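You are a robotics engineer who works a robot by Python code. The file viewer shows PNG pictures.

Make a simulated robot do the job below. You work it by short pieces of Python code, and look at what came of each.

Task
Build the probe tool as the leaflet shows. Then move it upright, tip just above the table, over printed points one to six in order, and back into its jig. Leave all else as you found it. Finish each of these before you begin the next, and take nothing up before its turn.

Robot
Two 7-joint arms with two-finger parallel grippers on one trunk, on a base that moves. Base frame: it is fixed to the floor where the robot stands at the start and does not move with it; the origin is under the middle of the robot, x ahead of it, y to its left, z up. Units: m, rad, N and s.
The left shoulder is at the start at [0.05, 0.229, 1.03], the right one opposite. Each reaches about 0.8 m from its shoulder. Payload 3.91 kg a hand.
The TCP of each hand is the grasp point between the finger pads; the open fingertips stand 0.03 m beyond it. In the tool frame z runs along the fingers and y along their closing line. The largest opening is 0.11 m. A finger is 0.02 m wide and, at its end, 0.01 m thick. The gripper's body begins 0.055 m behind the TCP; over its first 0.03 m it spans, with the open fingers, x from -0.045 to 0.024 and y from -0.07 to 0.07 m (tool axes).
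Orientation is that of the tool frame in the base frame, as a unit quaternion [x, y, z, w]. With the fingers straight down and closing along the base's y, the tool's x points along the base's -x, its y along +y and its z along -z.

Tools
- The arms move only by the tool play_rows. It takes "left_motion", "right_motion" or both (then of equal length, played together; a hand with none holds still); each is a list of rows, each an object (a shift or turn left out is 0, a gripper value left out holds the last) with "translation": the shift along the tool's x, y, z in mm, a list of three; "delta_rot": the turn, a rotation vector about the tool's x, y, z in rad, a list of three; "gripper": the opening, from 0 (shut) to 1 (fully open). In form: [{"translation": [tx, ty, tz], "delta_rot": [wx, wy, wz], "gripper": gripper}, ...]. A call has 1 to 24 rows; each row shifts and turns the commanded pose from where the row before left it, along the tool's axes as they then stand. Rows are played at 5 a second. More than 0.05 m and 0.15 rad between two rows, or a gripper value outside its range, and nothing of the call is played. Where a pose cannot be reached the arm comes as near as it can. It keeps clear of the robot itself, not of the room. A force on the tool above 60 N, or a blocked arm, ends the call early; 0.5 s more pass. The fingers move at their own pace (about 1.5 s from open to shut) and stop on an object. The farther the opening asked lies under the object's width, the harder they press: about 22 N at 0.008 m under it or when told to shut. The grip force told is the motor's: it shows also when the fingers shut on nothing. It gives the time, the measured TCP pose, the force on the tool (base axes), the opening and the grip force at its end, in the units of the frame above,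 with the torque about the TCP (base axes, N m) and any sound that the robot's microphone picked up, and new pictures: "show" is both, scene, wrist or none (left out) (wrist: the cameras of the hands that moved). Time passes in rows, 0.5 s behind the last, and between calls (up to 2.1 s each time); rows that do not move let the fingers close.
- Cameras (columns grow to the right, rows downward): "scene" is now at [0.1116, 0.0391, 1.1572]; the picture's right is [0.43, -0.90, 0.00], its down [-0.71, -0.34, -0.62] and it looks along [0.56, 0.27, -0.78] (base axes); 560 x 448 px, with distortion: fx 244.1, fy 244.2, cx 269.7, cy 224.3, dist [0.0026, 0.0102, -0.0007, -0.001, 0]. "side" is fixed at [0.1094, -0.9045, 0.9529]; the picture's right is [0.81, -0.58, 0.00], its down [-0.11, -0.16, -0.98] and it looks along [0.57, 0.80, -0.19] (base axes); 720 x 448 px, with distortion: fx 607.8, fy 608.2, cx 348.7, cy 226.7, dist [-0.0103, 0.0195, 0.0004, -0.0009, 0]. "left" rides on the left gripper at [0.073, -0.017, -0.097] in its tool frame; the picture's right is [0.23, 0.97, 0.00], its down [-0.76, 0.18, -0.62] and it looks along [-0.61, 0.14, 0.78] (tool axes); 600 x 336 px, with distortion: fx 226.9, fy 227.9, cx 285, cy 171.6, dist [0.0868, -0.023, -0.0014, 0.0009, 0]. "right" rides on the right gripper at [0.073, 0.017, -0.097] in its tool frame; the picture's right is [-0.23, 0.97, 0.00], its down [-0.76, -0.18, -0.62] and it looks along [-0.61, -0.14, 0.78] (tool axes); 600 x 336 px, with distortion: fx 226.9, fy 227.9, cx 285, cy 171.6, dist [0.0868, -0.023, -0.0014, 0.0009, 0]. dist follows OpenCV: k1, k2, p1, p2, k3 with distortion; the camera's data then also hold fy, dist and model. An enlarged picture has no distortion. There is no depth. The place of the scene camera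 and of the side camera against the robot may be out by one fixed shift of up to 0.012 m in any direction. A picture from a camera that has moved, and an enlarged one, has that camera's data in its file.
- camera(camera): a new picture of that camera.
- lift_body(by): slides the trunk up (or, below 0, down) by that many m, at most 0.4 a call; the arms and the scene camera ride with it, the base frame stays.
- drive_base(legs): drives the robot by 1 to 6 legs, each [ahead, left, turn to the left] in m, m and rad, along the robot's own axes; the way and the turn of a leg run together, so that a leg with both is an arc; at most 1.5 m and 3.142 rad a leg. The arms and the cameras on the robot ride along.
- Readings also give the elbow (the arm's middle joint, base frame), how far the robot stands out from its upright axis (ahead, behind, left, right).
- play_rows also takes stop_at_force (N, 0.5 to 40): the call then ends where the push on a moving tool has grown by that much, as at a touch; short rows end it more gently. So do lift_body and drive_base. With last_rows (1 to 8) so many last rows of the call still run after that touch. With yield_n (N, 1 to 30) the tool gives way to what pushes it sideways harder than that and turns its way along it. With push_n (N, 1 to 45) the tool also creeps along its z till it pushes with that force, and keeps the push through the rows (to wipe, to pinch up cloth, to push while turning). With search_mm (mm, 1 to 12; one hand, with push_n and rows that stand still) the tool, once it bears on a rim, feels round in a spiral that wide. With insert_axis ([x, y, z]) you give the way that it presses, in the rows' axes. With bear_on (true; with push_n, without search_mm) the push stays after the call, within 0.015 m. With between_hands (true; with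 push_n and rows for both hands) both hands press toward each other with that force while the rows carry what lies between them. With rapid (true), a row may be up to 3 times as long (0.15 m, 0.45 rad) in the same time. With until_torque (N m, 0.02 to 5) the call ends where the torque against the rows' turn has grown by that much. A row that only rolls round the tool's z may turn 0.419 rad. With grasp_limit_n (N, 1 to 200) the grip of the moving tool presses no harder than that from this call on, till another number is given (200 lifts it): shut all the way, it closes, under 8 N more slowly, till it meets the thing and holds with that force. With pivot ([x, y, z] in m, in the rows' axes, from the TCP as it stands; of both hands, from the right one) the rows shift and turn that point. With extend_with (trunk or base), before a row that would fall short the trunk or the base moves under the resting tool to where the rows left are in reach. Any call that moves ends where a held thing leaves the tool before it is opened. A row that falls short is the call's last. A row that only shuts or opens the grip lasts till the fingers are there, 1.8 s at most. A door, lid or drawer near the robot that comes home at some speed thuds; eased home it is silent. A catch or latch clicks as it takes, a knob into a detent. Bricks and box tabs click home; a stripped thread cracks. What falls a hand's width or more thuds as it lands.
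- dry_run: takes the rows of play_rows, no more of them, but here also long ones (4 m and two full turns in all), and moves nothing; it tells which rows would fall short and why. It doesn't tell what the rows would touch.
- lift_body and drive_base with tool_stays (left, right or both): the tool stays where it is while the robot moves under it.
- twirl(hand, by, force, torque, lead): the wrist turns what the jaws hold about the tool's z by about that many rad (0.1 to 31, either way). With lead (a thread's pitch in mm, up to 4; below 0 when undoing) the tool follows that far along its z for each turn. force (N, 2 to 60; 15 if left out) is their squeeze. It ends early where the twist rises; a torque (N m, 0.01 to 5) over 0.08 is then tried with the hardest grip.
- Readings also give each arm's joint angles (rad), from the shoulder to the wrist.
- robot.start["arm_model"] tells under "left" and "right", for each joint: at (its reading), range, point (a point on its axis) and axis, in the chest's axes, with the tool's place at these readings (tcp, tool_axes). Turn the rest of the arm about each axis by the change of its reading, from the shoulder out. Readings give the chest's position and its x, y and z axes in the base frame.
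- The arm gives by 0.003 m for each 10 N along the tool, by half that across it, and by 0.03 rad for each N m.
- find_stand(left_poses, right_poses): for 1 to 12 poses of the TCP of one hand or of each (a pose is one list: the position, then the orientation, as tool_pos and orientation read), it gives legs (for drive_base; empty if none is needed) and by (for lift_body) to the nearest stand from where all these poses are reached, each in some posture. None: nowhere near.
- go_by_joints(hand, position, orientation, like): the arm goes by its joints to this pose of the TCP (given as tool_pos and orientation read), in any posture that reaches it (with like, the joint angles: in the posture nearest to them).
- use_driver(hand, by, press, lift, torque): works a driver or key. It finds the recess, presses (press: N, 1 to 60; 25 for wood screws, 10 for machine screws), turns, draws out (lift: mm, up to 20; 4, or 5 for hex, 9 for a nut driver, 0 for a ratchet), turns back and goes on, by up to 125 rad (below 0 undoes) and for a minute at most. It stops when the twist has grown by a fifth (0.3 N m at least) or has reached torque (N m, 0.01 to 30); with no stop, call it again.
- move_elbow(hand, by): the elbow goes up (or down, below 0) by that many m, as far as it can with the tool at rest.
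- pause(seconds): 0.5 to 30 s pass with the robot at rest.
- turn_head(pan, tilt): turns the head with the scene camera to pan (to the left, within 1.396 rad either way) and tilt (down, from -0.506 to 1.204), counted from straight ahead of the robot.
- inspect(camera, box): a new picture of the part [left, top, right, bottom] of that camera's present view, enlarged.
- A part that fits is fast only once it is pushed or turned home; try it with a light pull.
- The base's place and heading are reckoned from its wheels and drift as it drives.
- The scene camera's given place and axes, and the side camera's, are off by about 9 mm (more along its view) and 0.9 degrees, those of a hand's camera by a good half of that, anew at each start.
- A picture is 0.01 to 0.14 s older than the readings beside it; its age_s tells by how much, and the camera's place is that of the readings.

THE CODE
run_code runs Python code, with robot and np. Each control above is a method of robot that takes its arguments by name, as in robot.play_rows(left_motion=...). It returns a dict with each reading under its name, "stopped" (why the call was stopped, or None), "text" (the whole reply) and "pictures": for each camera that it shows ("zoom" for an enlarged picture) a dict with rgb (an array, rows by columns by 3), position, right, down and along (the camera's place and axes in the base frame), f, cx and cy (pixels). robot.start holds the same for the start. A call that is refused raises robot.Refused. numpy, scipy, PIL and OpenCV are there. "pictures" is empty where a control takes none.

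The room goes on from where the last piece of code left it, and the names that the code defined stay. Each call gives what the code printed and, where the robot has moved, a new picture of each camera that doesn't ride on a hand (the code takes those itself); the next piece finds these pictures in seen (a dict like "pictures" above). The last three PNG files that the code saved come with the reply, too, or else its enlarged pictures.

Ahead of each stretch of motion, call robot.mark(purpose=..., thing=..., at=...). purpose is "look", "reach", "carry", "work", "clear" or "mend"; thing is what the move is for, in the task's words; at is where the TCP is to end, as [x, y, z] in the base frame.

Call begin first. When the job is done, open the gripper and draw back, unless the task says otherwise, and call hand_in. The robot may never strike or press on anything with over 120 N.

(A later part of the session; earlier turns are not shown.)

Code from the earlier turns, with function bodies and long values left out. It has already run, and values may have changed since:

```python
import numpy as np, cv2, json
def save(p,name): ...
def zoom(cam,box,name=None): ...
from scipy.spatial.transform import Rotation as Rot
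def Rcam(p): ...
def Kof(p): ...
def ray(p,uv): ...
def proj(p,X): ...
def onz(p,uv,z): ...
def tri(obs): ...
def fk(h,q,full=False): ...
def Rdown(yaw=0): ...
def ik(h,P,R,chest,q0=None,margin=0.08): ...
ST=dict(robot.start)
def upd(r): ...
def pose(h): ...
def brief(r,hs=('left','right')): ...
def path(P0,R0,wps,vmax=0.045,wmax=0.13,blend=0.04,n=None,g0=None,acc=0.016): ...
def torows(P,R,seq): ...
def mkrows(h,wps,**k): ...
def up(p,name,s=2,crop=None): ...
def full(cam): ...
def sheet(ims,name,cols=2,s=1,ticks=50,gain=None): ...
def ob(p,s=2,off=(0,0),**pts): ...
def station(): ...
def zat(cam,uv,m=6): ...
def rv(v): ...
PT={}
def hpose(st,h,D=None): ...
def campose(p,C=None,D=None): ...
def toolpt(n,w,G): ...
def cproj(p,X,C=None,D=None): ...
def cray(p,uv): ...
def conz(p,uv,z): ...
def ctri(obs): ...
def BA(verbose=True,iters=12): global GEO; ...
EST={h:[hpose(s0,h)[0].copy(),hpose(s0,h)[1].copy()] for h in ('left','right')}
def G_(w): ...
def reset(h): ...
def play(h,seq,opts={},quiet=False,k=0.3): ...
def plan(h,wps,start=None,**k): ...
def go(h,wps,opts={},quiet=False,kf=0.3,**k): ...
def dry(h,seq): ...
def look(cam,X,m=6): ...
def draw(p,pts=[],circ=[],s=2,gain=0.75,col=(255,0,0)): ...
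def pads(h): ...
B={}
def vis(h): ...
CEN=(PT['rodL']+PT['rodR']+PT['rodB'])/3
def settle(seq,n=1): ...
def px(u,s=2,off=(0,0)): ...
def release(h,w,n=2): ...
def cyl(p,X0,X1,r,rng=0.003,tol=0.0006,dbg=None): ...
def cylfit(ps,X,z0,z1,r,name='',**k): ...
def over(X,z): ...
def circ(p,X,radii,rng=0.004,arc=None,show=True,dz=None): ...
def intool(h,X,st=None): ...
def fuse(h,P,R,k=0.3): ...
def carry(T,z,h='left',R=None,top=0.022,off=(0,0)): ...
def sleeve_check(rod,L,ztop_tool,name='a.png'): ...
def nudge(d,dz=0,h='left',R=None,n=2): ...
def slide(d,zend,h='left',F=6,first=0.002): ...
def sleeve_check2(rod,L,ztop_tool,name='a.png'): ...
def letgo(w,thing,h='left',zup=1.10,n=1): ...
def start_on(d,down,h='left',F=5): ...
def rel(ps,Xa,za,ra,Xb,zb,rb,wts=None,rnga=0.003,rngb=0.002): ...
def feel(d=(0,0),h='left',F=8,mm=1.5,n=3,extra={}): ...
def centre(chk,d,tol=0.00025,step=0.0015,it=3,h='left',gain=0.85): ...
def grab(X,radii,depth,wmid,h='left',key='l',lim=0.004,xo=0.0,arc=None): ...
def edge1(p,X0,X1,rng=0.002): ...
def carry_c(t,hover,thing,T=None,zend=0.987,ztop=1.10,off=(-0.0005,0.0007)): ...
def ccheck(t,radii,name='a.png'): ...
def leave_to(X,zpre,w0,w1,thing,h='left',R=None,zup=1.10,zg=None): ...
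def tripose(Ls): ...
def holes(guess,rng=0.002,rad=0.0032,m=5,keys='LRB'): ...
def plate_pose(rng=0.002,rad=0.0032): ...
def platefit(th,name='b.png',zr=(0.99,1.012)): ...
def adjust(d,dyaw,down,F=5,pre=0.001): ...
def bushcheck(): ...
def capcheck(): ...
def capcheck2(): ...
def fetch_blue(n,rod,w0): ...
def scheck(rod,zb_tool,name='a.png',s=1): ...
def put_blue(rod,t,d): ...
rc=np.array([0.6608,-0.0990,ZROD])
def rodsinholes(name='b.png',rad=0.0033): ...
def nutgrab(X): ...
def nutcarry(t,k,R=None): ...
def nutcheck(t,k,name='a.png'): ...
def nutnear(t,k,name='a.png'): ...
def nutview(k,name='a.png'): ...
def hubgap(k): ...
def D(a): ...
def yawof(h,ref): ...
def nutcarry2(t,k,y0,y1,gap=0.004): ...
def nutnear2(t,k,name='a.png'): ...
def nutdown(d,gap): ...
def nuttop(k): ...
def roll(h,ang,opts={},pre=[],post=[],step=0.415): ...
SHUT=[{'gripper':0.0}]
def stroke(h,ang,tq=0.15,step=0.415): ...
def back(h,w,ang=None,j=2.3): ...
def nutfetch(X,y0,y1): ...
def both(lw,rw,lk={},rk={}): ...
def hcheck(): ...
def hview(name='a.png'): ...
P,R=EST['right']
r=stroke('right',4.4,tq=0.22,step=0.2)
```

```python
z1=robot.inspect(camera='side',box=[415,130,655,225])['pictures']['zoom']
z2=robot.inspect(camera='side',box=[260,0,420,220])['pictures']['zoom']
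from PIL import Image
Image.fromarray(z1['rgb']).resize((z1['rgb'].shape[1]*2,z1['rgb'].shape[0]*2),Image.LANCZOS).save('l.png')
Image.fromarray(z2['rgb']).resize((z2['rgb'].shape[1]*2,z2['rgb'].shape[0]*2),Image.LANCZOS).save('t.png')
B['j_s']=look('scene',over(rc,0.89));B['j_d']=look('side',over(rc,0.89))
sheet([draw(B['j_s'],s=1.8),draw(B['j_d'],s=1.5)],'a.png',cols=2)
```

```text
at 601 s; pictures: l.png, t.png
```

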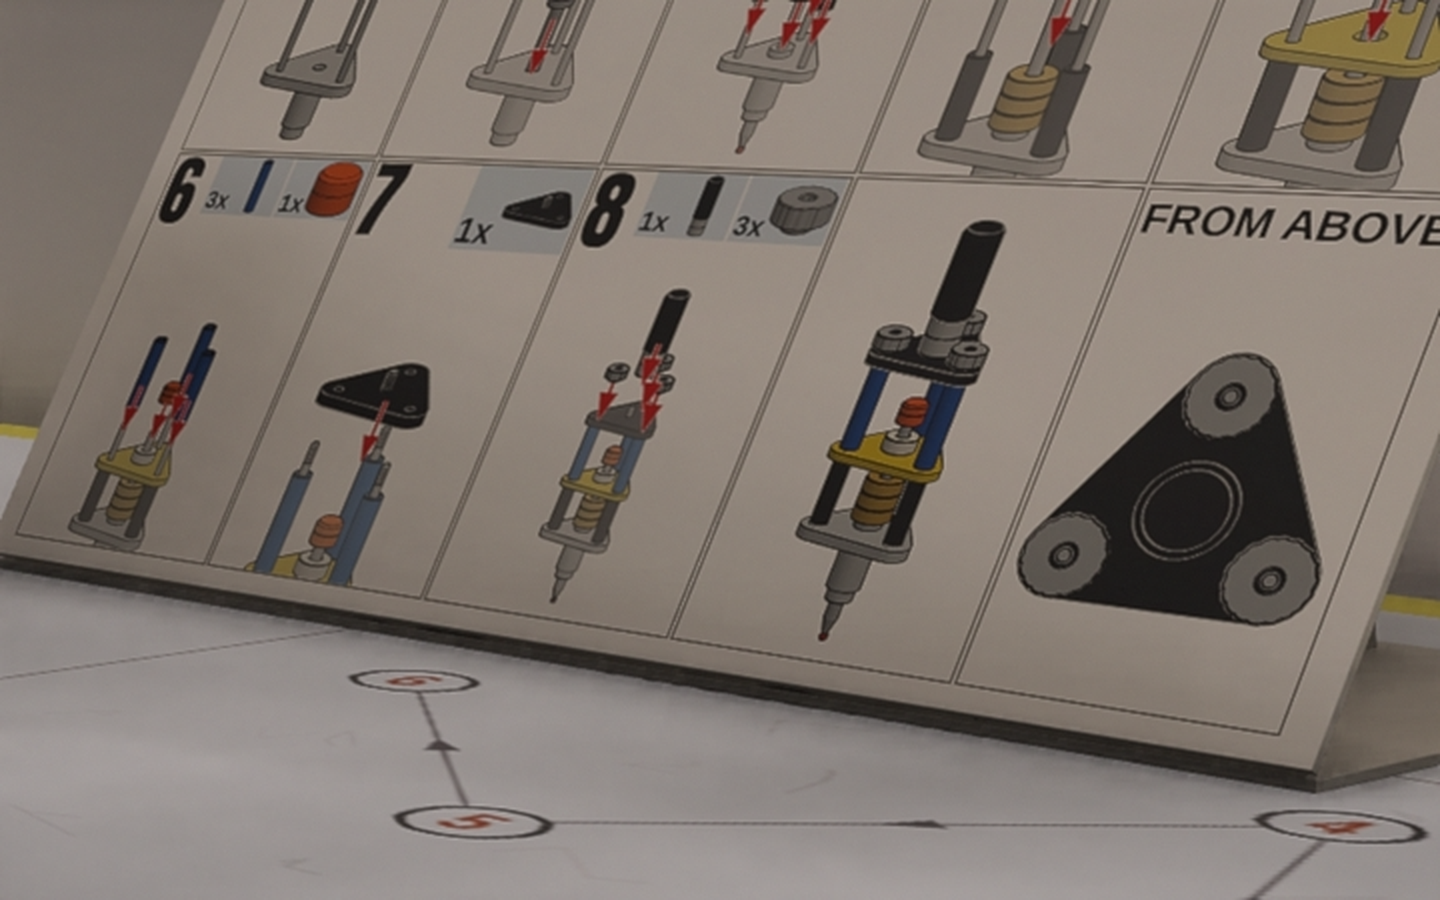

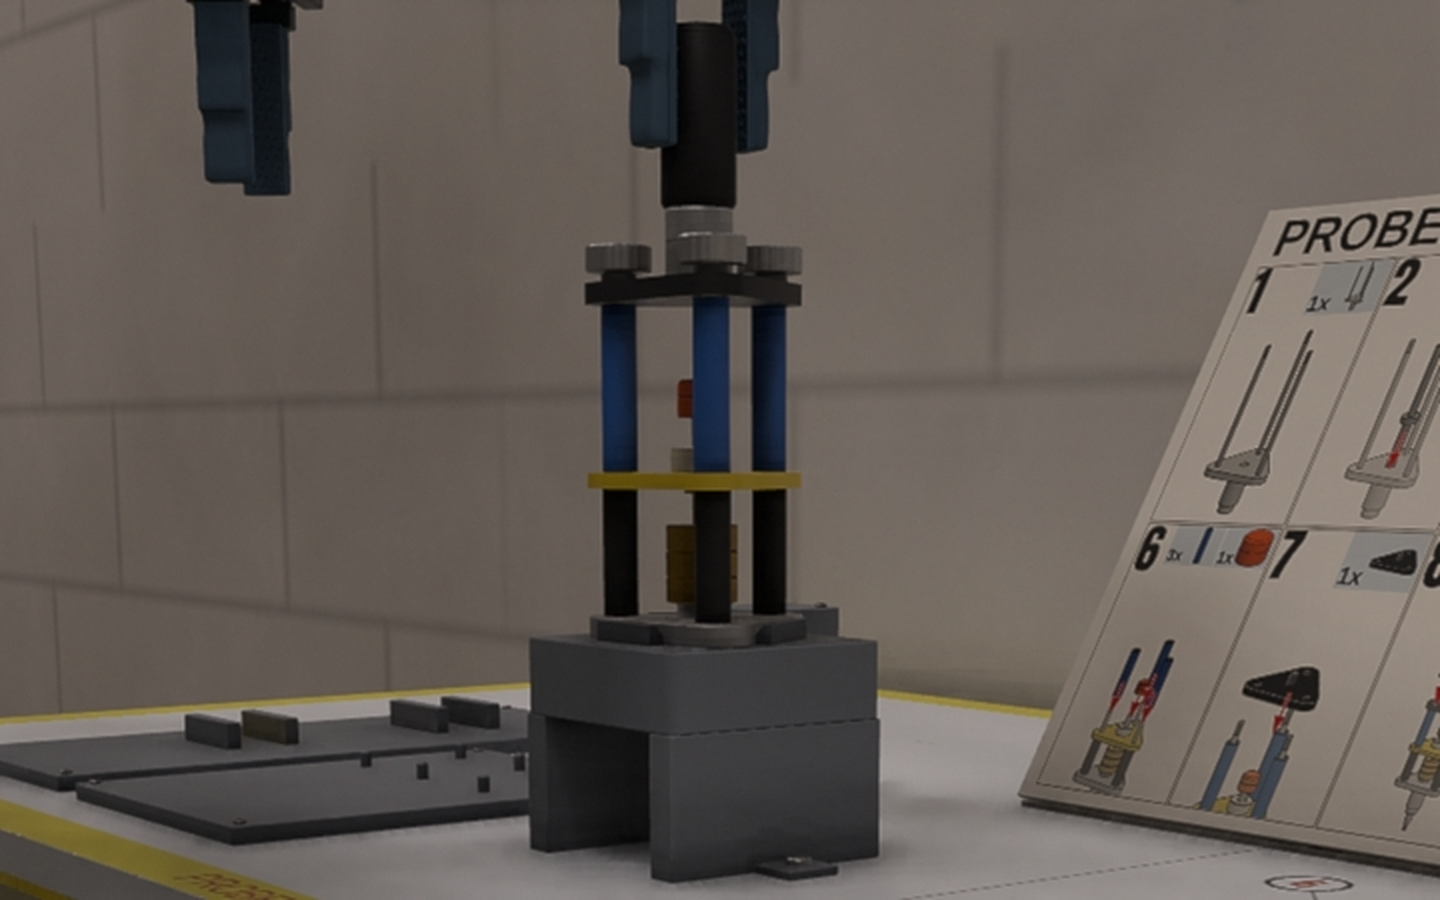

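```python
sheet([draw(B['j_s'],s=1.5)],'j1.png',cols=1)
sheet([draw(B['j_d'],s=1.5)],'j2.png',cols=1)
B['j_r']=look('right',over(rc,0.89),4)
sheet([draw(B['j_r'],s=1.3)],'j3.png',cols=1)
JIG=[EST['right'][0].copy(),EST['right'][1].copy()]
print(JIG, yawof('right',90))
Y=yawof('right',90)
P0=EST['right'][0]
pts=[PT['p%d'%i] for i in range(1,7)]
seq=[(over(P0,1.205),D(Y),None),(over(pts[0],1.205),D(Y),None)]+[(over(p,1.094),D(Y),None) for p in pts]+[(over(pts[5],1.205),D(Y),None),(over(P0,1.205),D(Y),None)]
dry('right',seq)
```

```text
[array([ 0.6615, -0.0993,  1.098 ]), array([[-0.0905, -0.9959, -0.0043],
       [-0.9959,  0.0905, -0.0012],
       [ 0.0016,  0.0042, -1.    ]])] 84.80940867773613
every row is in reach
at 601 s; pictures: scene, side, j1.png, j2.png, j3.png
```

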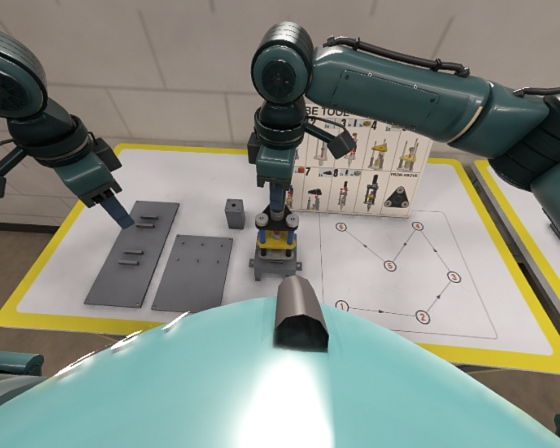

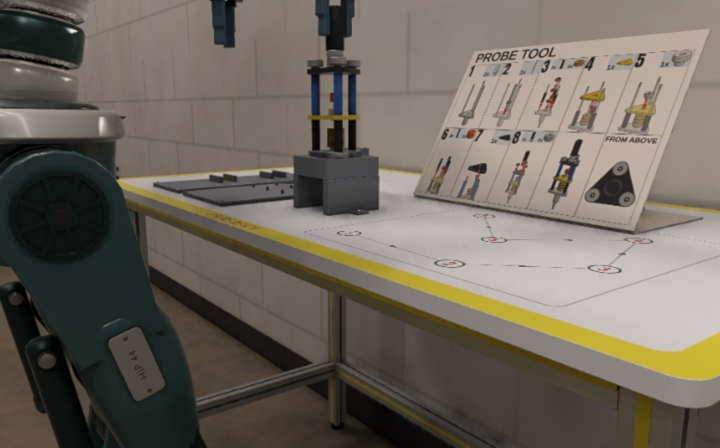

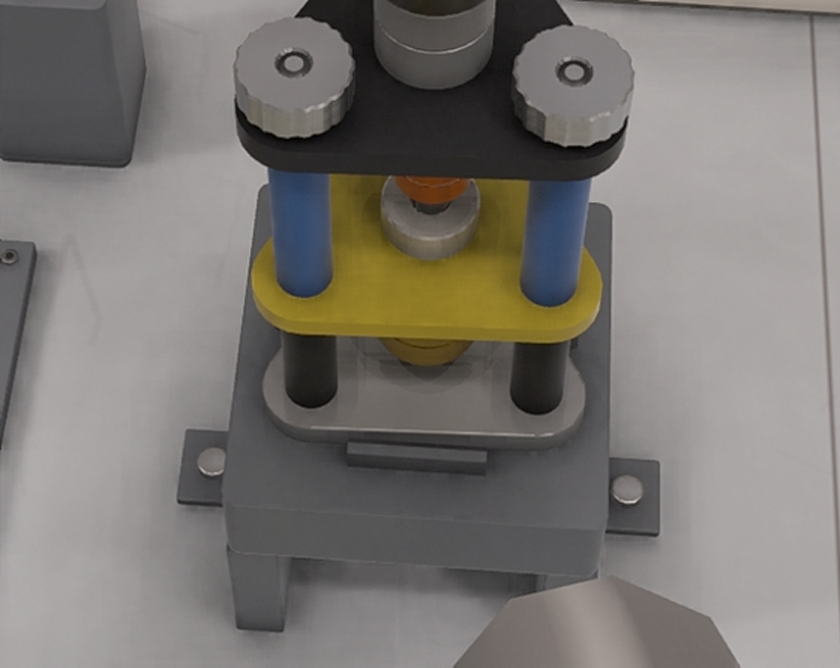

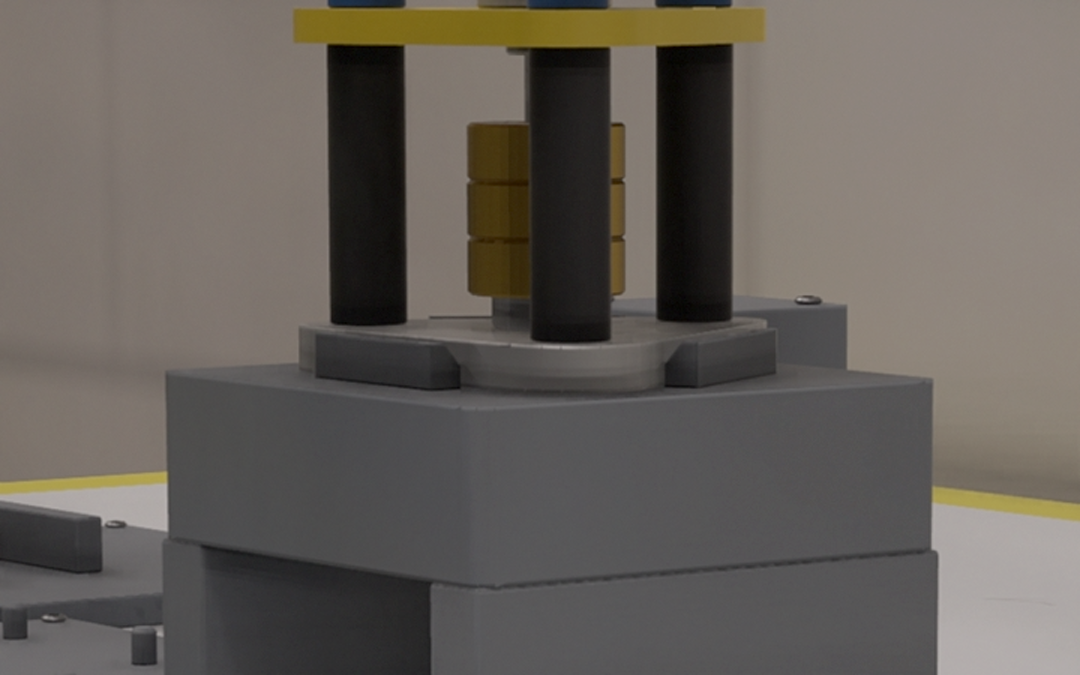

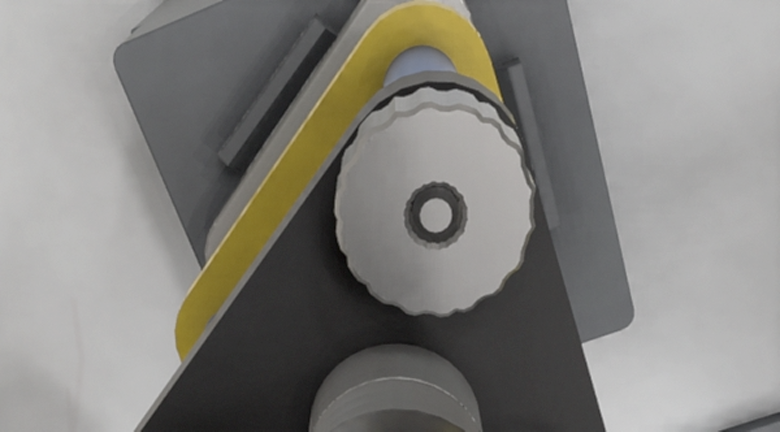

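```python
h='right'
P0,RJ=JIG
p1=PT['p1']
B['ref_r']=full('right')
end=over(p1,1.110)
robot.mark(purpose='carry',thing='probe tool',at=[float(v) for v in over(p1,1.095)])
s1=[(P0+[0,0,dz],RJ,None) for dz in (0.002,0.007,0.016,0.030,0.050,0.072)]
s2=path(P0+[0,0,0.072],RJ,[(over(P0,1.222),RJ),(np.array([0.598,-0.212,1.212]),RJ),(over(p1,1.150),RJ),(end,RJ)],vmax=0.032,acc=0.014,blend=[0.028,0.04,0.025,0.02])
seq=s1+s2
for s in seq: print(s[0].round(4))
print(len(seq))
```

```text
[ 0.6615 -0.0993  1.1   ]
[ 0.6615 -0.0993  1.105 ]
[ 0.6615 -0.0993  1.114 ]
[ 0.6615 -0.0993  1.128 ]
[ 0.6615 -0.0993  1.148 ]
[ 0.6615 -0.0993  1.17  ]
[ 0.6615 -0.0993  1.1779]
[ 0.6615 -0.0994  1.1989]
[ 0.6529 -0.1146  1.2198]
[ 0.6382 -0.1407  1.2183]
[ 0.6235 -0.1668  1.216 ]
[ 0.6088 -0.1927  1.2124]
[ 0.595  -0.2172  1.2019]
[ 0.583  -0.2383  1.1845]
[ 0.572  -0.2576  1.1643]
[ 0.5646 -0.2706  1.1389]
[ 0.5643 -0.2713  1.1179]
[ 0.5643 -0.2713  1.11  ]
18
at 601 s; pictures: none, as the robot has not moved
```

```python
seq=path(P0,RJ,[(over(P0,1.225),RJ),(np.array([0.598,-0.212,1.214]),RJ),(over(p1,1.150),RJ),(end,RJ)],vmax=0.030,acc=0.007,blend=[0.024,0.04,0.025,0.02])
print(len(seq),[tuple(s[0].round(3)) for s in seq[4:9]])
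r=play(h,seq,k=0)
print(ST['right_joint angles'],ST['chest position'])
tip=np.array(ST['right_tool_pos'])-[0,0,0.288]
B['d']=look('side',tip);B['s']=look('scene',tip)
sheet([draw(B['d'],[tip,p1],s=1.4)],'t1.png',cols=1);sheet([draw(B['s'],[tip,p1],s=1.4)],'t2.png',cols=1)
```

```text
17 [(np.float64(0.662), np.float64(-0.099), np.float64(1.184)), (np.float64(0.661), np.float64(-0.101), np.float64(1.213)), (np.float64(0.648), np.float64(-0.123), np.float64(1.223)), (np.float64(0.634), np.float64(-0.148), np.float64(1.22)), (np.float64(0.62), np.float64(-0.173), np.float64(1.218))]
17 rows; read-aim mm [-0.2  0.3  0.2] mrad [ 1.4 -1.5  7.1]
t 604.9 stopped: None
  right [ 0.5641 -0.271   1.1102] yaw 85.2 tilt [-2.8  0.1] F [-0.5, -0.9, -9.0] T [-0.02, -0.01, -0.03] w 0.0282 g 22.0
   right joints allow a turn about the tool's z of: [2.967, -2.967]
[1.693, 0.85, -1.52, 2.354, 1.733, -1.614, 0.023] [0.2584, -0.1204, 1.2566]
at 605 s; pictures: scene, side, t1.png, t2.png
```

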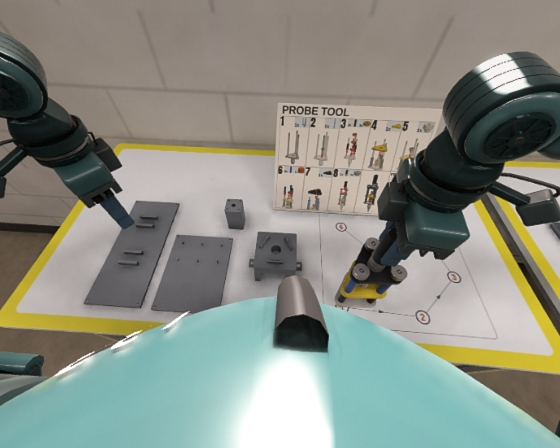

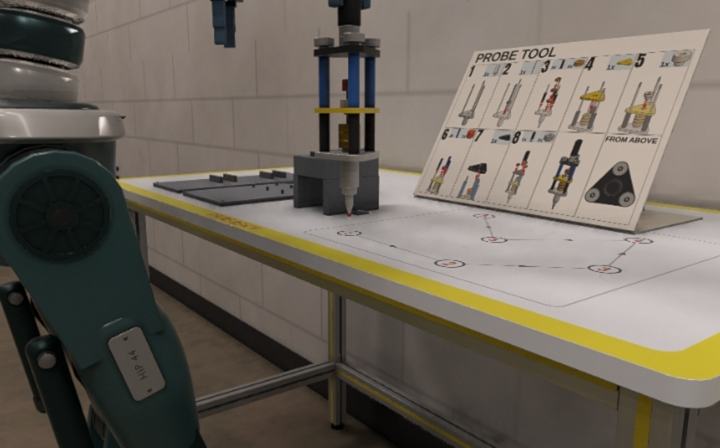

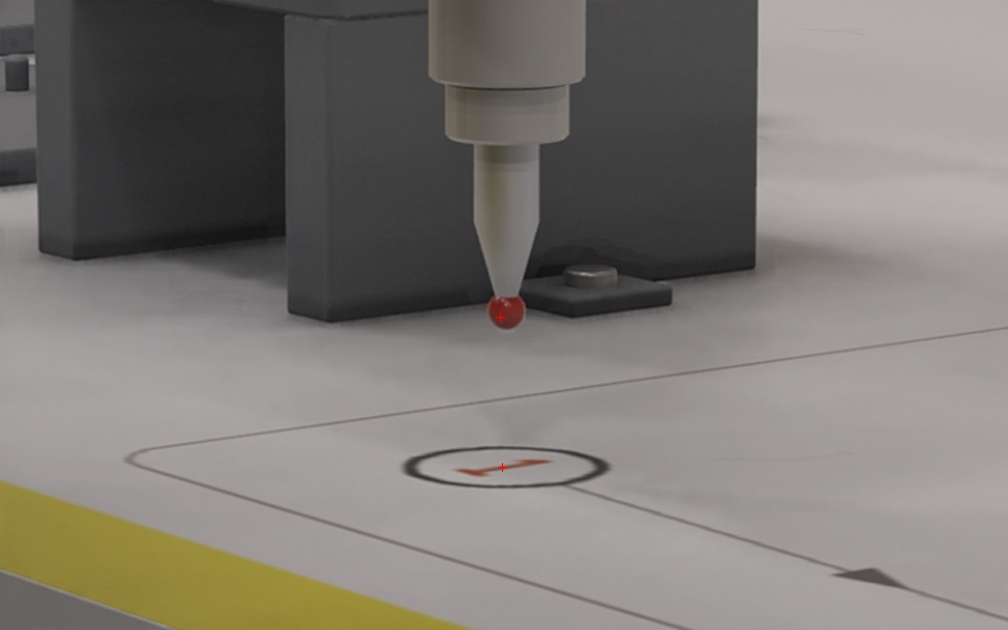

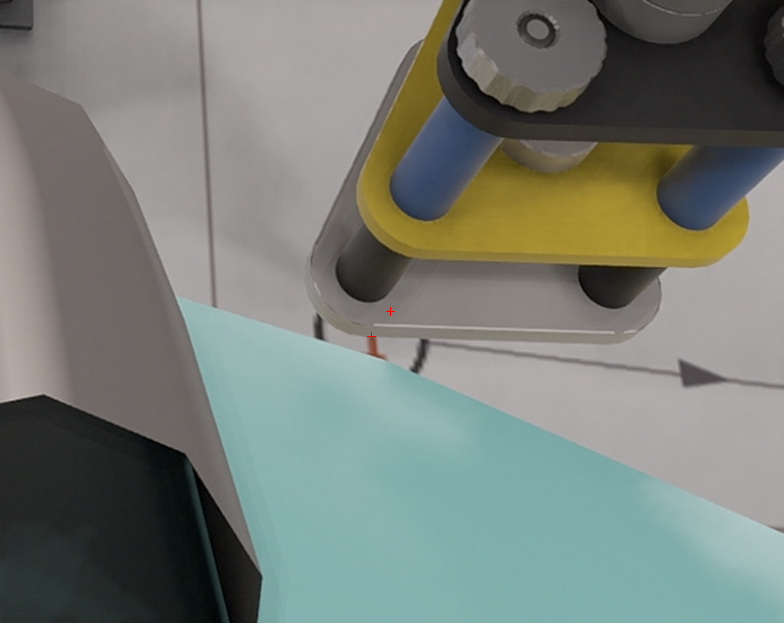

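```python
S=full('scene');S['cam']='scene';S['st']=station();Dd=full('side');Dd['cam']='side';Dd['st']=station()
def zz(cam,uv,m=6): return zat(cam,np.array(uv,float),m)
# leaflet corners: bottom-left, top-left
za=zz('scene',(274,208));zb=zz('side',(414,194));zc=zz('scene',(277,104));zd=zz('side',(473,52));ze=zz('side',(634,231))
sheet([draw(z,s=1) for z in (za,zb,zc,zd,ze)],'a1.png',cols=3)
for z in (za,zb,zc,zd,ze): print(z['rgb'].shape)
B['jig_s']=look('scene',over(rc,0.886));B['jig_d']=look('side',over(rc,0.886))
sheet([draw(B['jig_s'],[over(CEN,0.884)],s=2)],'a2.png',cols=1)
sheet([draw(B['jig_d'],[over(CEN,0.884)],s=1.6)],'a3.png',cols=1)
```

```text
(445, 560, 3)
(450, 720, 3)
(445, 560, 3)
(450, 720, 3)
(450, 720, 3)
at 605 s; pictures: a2.png, a3.png
```

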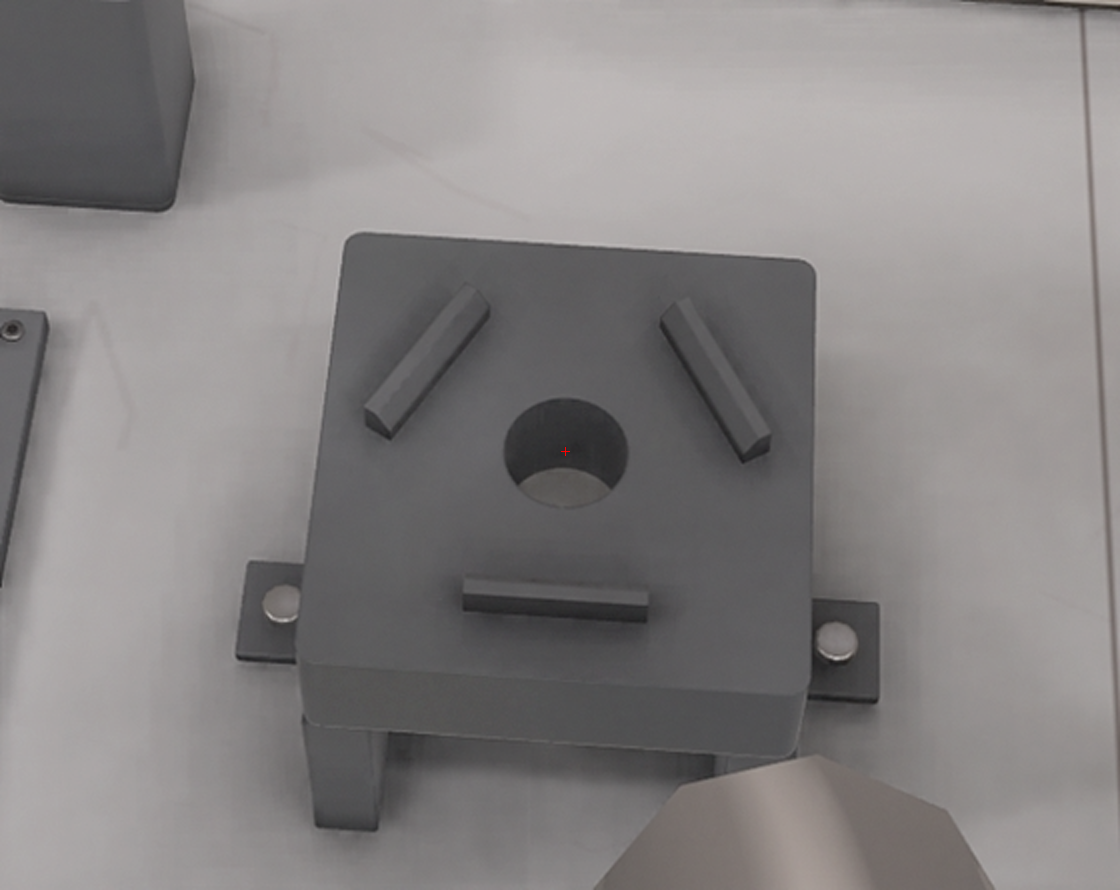

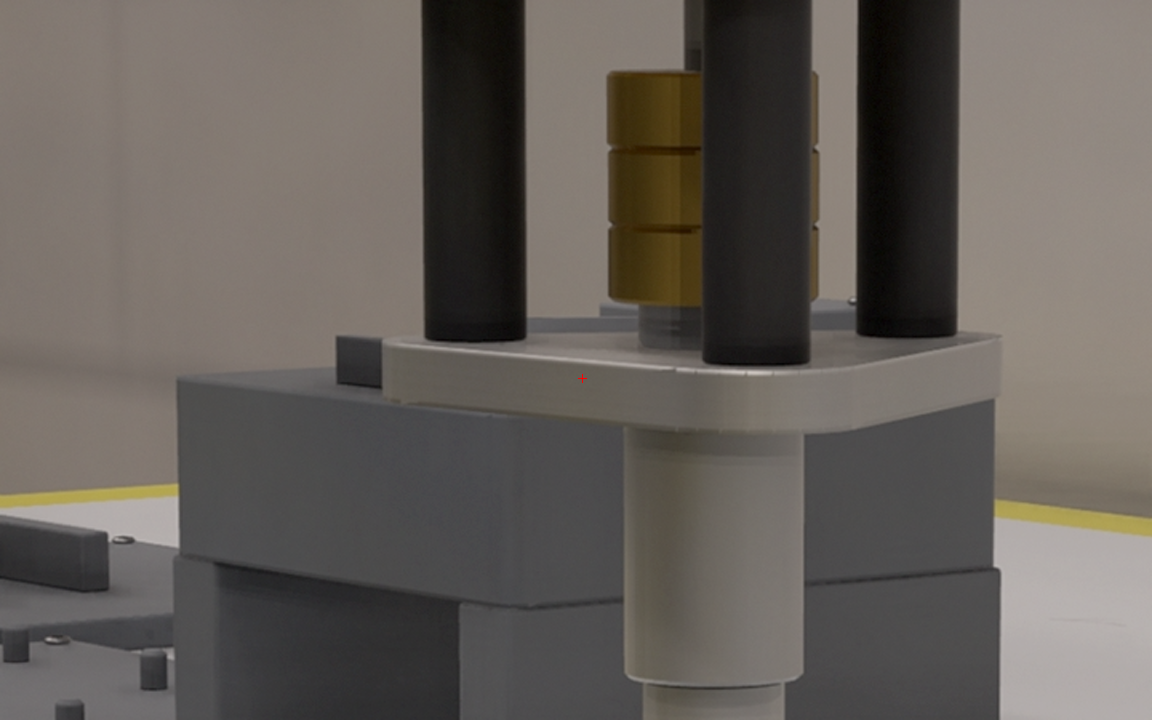

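```python
c=lambda z:(np.array(z['rgb'].shape[1::-1])-1)/2
BL,e1=ctri([(za,c(za)),(zb,c(zb))]);TL,e2=ctri([(zc,c(zc)),(zd,c(zd))]);BR=conz(ze,c(ze),0.7988)
print('leaflet BL',BL.round(3),e1,'TL',TL.round(3),e2,'BR',BR.round(3), 'BL on table',conz(za,c(za),0.7988).round(3))
BL=conz(za,c(za),0.7988)
n=np.cross(BR-BL,TL-BL);n/=np.linalg.norm(n);n*=np.sign(-n[0]);print('normal',n.round(3))
for k in ('p4','p6'):
    p=PT[k]
    print(k,'tip',((over(p,0.805)-BL)@n).round(3),'base plate corner',((over(p,0.879)+[0.047,0,0]-BL)@n).round(3),'hand',((over(p,1.15)+[0.07,0,0]-BL)@n).round(3))
js=B['jig_s']
HOLE=circ(js,over(CEN,0.884),[0.0128])
# jig edges
a=conz(js,px((370,233)),0.884);b=conz(js,px((800,259)),0.884);print('far edge angle',np.degrees(np.arctan2(*(a-b)[[1,0]]))-90)
for X0,X1,nm in [((0.7105,-0.06),(0.7105,-0.138),'far'),((0.6115,-0.06),(0.6115,-0.138),'near')]:
    q=[]
    for t in (0,1):
        A=np.array([*X0,0.884])*(1-t)+np.array([*X1,0.884])*t
        nn,s=edge1(js,A+[0,0.004,0],A-[0,0.004,0],0.003);o,_=campose(js);Xe=A+nn*s;Xe=o+(Xe-o)*(0.884-o[2])/(Xe[2]-o[2]);q.append(Xe)
    print(nm,np.round(q,4),np.degrees(np.arctan2(*(q[0]-q[1])[[1,0]]))-90)
# held tool's angle now, and when it stood in the jig
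def nuts(p,C,z):
    out=[]
    for k in ('rodL','rodR'):
        X=over(C+(PT[k]-PT['hole'])*[1,1,0],z);out.append(circ(p,X,[0.0021,0.0035],rng=0.002))
    return out,np.degrees(np.arctan2(*(out[0]-out[1])[[1,0]]))-90
print('in jig',nuts(B['j_s'],PT['hole'],1.0324))
Pn=np.array(ST['right_tool_pos']);zs=look('scene',over(Pn-[0.017,0,0],1.044))
print('now',nuts(zs,Pn,1.0324+Pn[2]-1.098))
print(HOLE)
```

```text
leaflet BL [ 0.85  -0.076  0.806] [1.4922 1.4922] TL [ 0.995 -0.07   1.062] [1.0124 1.0124] BR [ 0.881 -0.48   0.799] BL on table [ 0.858 -0.077  0.799]
normal [-0.886 -0.05   0.461]
p4 tip 0.05 base plate corner 0.043 hand 0.147
p6 tip 0.06 base plate corner 0.053 hand 0.158
circ scene d [-0.4  -0.05] r [12.72] q 0.96
far edge angle 1.3647571616426717
far [[ 0.7097 -0.06    0.884 ]
 [ 0.7115 -0.138   0.884 ]] 1.2723226976573443
near [[ 0.6097 -0.0601  0.884 ]
 [ 0.6116 -0.138   0.884 ]] 1.415783663955139
circ scene d [-0.35  0.18] r [1.98 3.58] q 2.86
circ scene d [1.65 0.1 ] r [1.98 3.54] q 2.91
in jig ([array([ 0.6429, -0.0701,  1.0324]), array([ 0.6462, -0.129 ,  1.0324])], np.float64(3.2393062531182153))
circ scene d [ 0.29 -0.39] r [1.98 3.46] q 2.58
circ scene d [ 2.4  -0.28] r [2.38 3.54] q 2.25
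now ([array([ 0.5464, -0.2425,  1.0446]), array([ 0.5499, -0.3012,  1.0446])], np.float64(3.3568848755865304))
[ 0.6605 -0.0992  0.884 ]
at 605 s; pictures: 860_zoom.png
```

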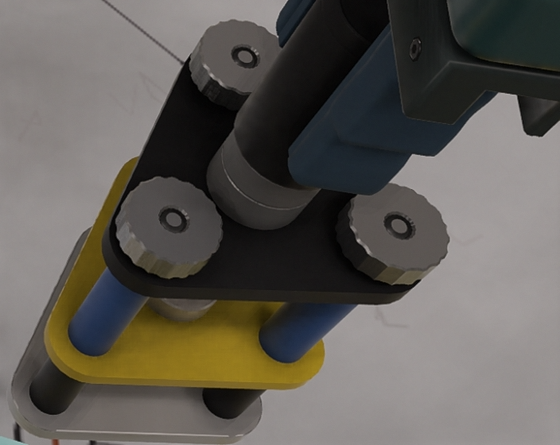

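```python
ZT=1.0952
TR={}
def tipcheck(k):
    P=np.array(ST['right_tool_pos']);p=PT[k];z=look('side',over(p,0.812));TR[k]=z
    im=z['rgb'].astype(float);u=cproj(z,P-[0,0,0.287])[0]
    m=(im[...,0]>1.9*im[...,1])&(im[...,0]>70);yy,xx=np.mgrid[:m.shape[0],:m.shape[1]];m&=(np.hypot(xx-u[0],yy-u[1])<26)
    from scipy.ndimage import binary_opening,binary_closing,label
    m=binary_opening(binary_closing(m,iterations=3),iterations=5)
    if m.sum()<30: print(k,'no ball');return
    ub=np.array([(xx[m].min()+xx[m].max())/2,yy[m].max()+0.5]);o,v=cray(z,ub);t=((p-o)[:2]@v[:2])/(v[:2]@v[:2]);X=o+t*v
    print(k,'TCP',P,'tip height mm %.1f'%((X[2]-0.7988)*1e3),'across mm',((X-p)[:2]*1e3).round(1),'F',ST['right_force'])
def leg(k,first=False):
    X=over(PT[k],ZT);robot.mark(purpose='work',thing='probe tool over point '+k[1],at=[float(v) for v in X])
    seq=plan(h,[(X,RJ)],vmax=0.026,acc=0.008 if not first else 0.005)
    r=play(h,settle(seq,1),k=0,quiet=True)
    if r['stopped']: print(r['stopped'])
    tipcheck(k);return r
def tsheet(ks,name):
    ims=[]
    for k in ks:
        z=TR[k];u=cproj(z,PT[k])[0].astype(int);im=draw(z,[PT[k]],s=1)
        im=np.pad(im,((200,200),(200,200),(0,0)));ims.append(cv2.resize(im[u[1]+200-150:u[1]+200+50,u[0]+200-130:u[0]+200+130],None,fx=1.8,fy=1.8,interpolation=cv2.INTER_CUBIC))
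    sheet(ims,name,cols=3)
r=leg('p1',True)
if not r['stopped']: r=leg('p2')
if not r['stopped']: r=leg('p3')
tsheet([k for k in ('p1','p2','p3') if k in TR],'tr1.png')
```

```text
p1 TCP [ 0.5657 -0.2727  1.0954] tip height mm 9.2 across mm [ 1.  -0.7] F [-0.1, 0.2, -8.2]
p2 TCP [ 0.5616 -0.4647  1.0945] tip height mm 8.3 across mm [ 1.9 -2. ] F [-0.4, 0.4, -8.2]
p3 TCP [ 0.6742 -0.5686  1.0952] tip height mm 8.0 across mm [ 0.3 -0.4] F [0.2, 0.8, -8.8]
at 612 s; pictures: scene, side, tr1.png
```

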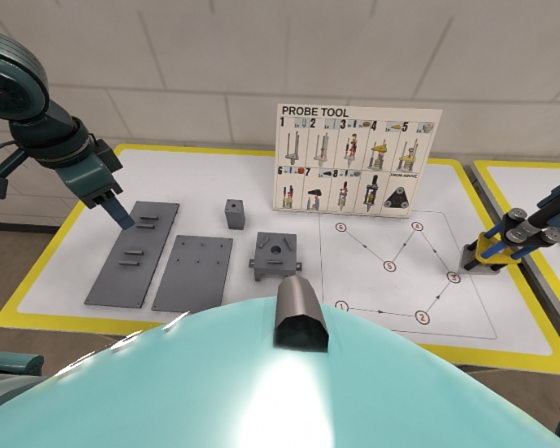

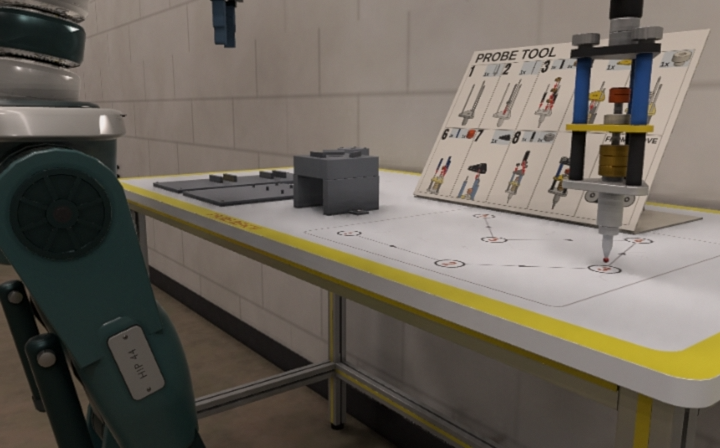

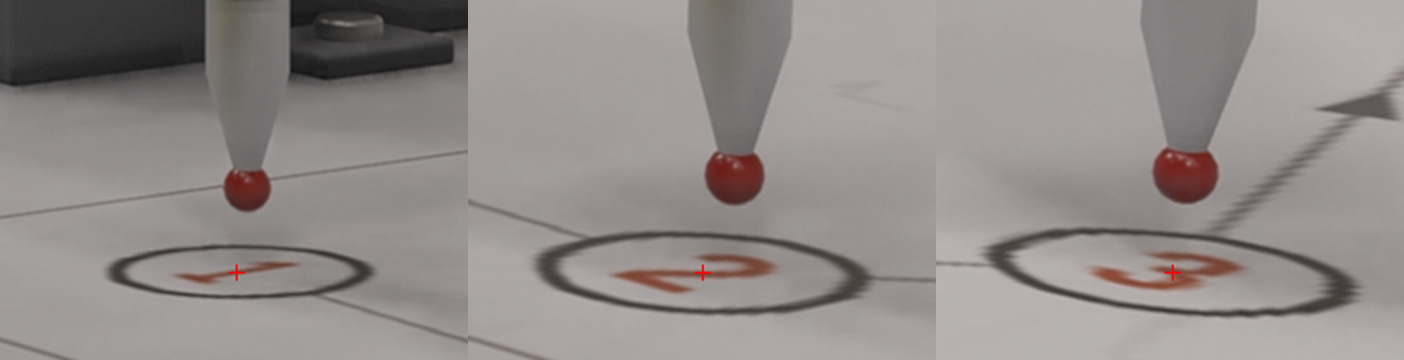

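```python
Rz=lambda a:Rot.from_rotvec([0,0,a]).as_matrix()
dRz=Rz(0.0072)
EST[h]=[P0+dRz@(EST[h][0]-P0),dRz@EST[h][1]];RJ=EST[h][1].copy();print(EST[h][0],yawof(h,90))
r=leg('p4')
if not r['stopped']: r=leg('p5')
if not r['stopped']: r=leg('p6')
tsheet([k for k in ('p4','p5','p6') if k in TR],'tr2.png')
print(ST['right_joint angles'],ST['right_orientation'])
```

```text
[ 0.6742 -0.5686  1.0952] 85.22193829023031
p4 TCP [ 0.8309 -0.5129  1.0942] tip height mm 6.9 across mm [-0.6  1.2] F [-0.2, -0.3, -8.2]
p5 TCP [ 0.687  -0.4087  1.0948] tip height mm 7.5 across mm [-0.6  0.7] F [-0.6, -0.8, -8.6]
p6 TCP [ 0.8042 -0.2855  1.096 ] tip height mm 9.0 across mm [-1.3  1.4] F [0.6, 0.1, -8.4]
[1.566, 0.534, -1.499, 1.358, 1.555, -1.641, -0.663] [-0.677, 0.736, 0.001, -0.001]
at 619 s; pictures: scene, side, tr2.png
```

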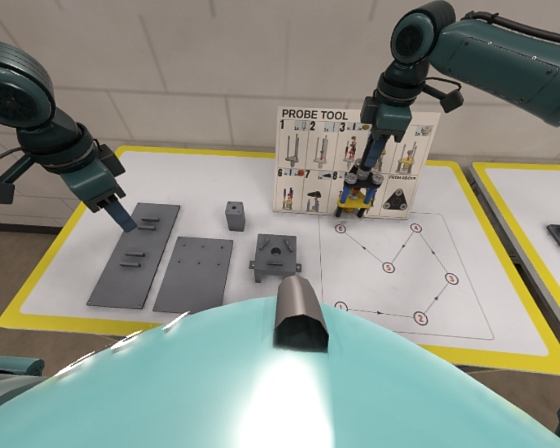

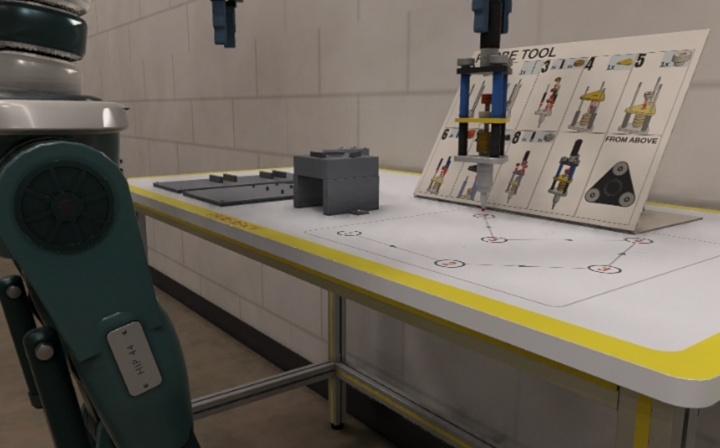

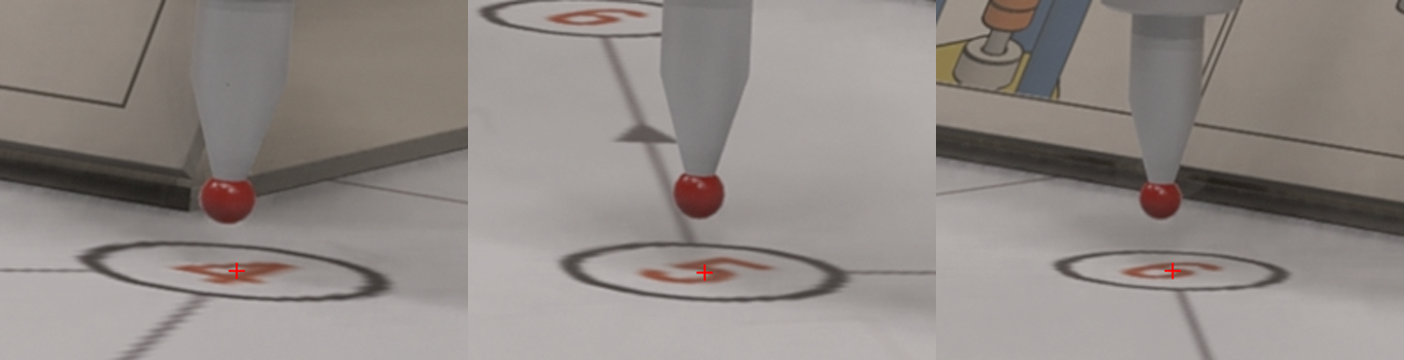

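```python
RB=Rz(np.radians(-2.0))@RJ
TJ=np.array([0.6608,-0.0994,1.098])
robot.mark(purpose='carry',thing='probe tool',at=[float(v) for v in TJ])
p6=PT['p6']
seq=plan(h,[(over(p6,1.150),RJ),(np.array([0.760,-0.228,1.218]),RJ),(over(TJ,1.224),RB),(over(TJ,1.151),RB)],vmax=0.030,acc=0.007,blend=[0.025,0.04,0.026,0.02])
print(len(seq));print(np.array([s[0] for s in seq[-9:]]).round(3))
r=play(h,seq,k=0)
def nose():
    P=np.array(ST['right_tool_pos']);zb=P[2]-0.290
    d=look('side',over(TJ,0.90));s=look('scene',over(TJ,0.91));B['n_d']=d;B['n_s']=s
    for nm,z0,z1,rr in (('nose',zb+0.042,zb+0.068,0.012),):
        n,o,ra,q=cyl(d,over(HOLE,max(z0,0.893)),over(HOLE,z1),rr);print('side',nm,'off mm %.2f'%(o*1e3),'n',n.round(2),'r %.2f'%(ra*1e3))
    dz=P[2]-1.098;out=[]
    for k in ('rodL','rodR'):
        X=over(HOLE+(PT[k]-PT['hole'])*[1,1,0],0.8917+dz);out.append(X)
        for p in (d,s):
            n,o,ra,q=cyl(p,X+[0,0,0.003],X+[0,0,0.016],0.0063);print(p['cam'],k,'off mm %.2f'%(o*1e3),'n',n.round(2),'r %.2f'%(ra*1e3))
    sheet([draw(d,circ=[(over(HOLE,0.884),0.0127)],s=1.1),draw(s,circ=[(over(HOLE,0.884),0.0127)]+[(X,0.0063) for X in out],s=1.4)],'n.png',cols=2)
nose()
```

```text
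17
[[ 0.728 -0.186  1.22 ]
 [ 0.71  -0.163  1.221]
 [ 0.692 -0.14   1.222]
 [ 0.675 -0.117  1.223]
 [ 0.661 -0.1    1.208]
 [ 0.661 -0.099  1.183]
 [ 0.661 -0.099  1.166]
 [ 0.661 -0.099  1.155]
 [ 0.661 -0.099  1.151]]
17 rows; read-aim mm [-1.4  2.5 -0.9] mrad [-0.1 -0.  -0.5]
t 623.1 stopped: None
  right [ 0.6594 -0.0969  1.1501] yaw 83.2 tilt [-4.3 -1.2] F [0.7, -0.4, -8.0] T [-0.01, -0.02, 0.03] w 0.0282 g 22.3
   right joints allow a turn about the tool's z of: [3.491, -2.967]
side nose off mm 1.68 n [-0.83  0.56  0.  ] r 11.88
side rodL off mm 1.82 n [-0.84  0.54  0.  ] r 6.82
scene rodL off mm 1.80 n [-0.15  0.99  0.  ] r 6.75
side rodR off mm 1.05 n [-0.83  0.56  0.  ] r 6.65
scene rodR off mm 1.82 n [ 0.06  1.   -0.  ] r 6.77
at 623 s; pictures: scene, side, n.png
```

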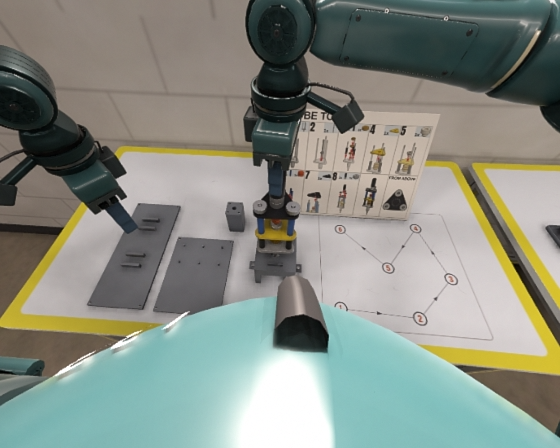

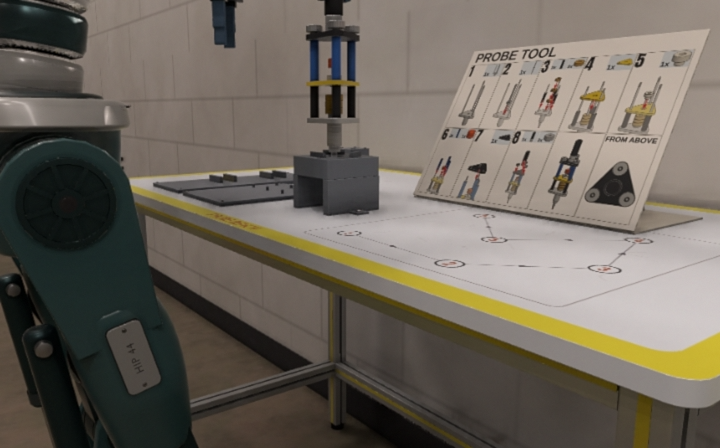

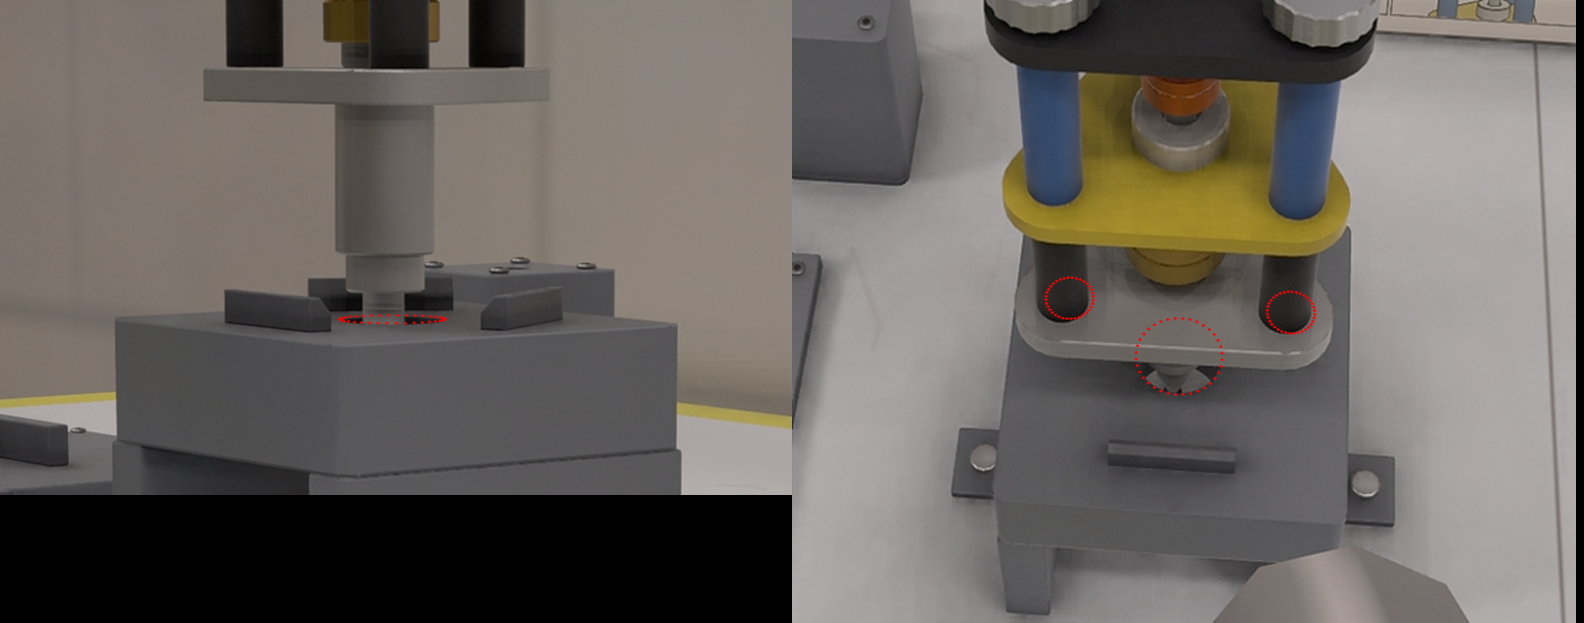

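```python
P=EST[h][0].copy()
seq=[(P+np.array([0.0006,-0.0014,0])*f+[0,0,dz],RB,None) for f,dz in ((0.4,-0.002),(0.8,-0.006),(1,-0.0095),(1,-0.011))]
r=play(h,seq,k=0);nose()
```

```text
4 rows; read-aim mm [-2.1  1.6  0.8] mrad [-0.1 -0.  -0.5]
t 624.2 stopped: None
  right [ 0.6593 -0.0992  1.1408] yaw 83.2 tilt [-4.3 -1.2] F [0.4, -0.2, -8.4] T [-0.01, 0.01, 0.0] w 0.0282 g 22.4
   right joints allow a turn about the tool's z of: [3.491, -2.967]
side nose off mm -0.20 n [-0.83  0.56  0.  ] r 11.95
side rodL off mm -0.00 n [-0.84  0.54  0.  ] r 6.85
scene rodL off mm -0.55 n [-0.15  0.99  0.  ] r 6.80
side rodR off mm -0.55 n [-0.83  0.56  0.  ] r 6.90
scene rodR off mm -0.43 n [ 0.06  1.   -0.  ] r 6.77
at 624 s; pictures: scene, side, n.png
```

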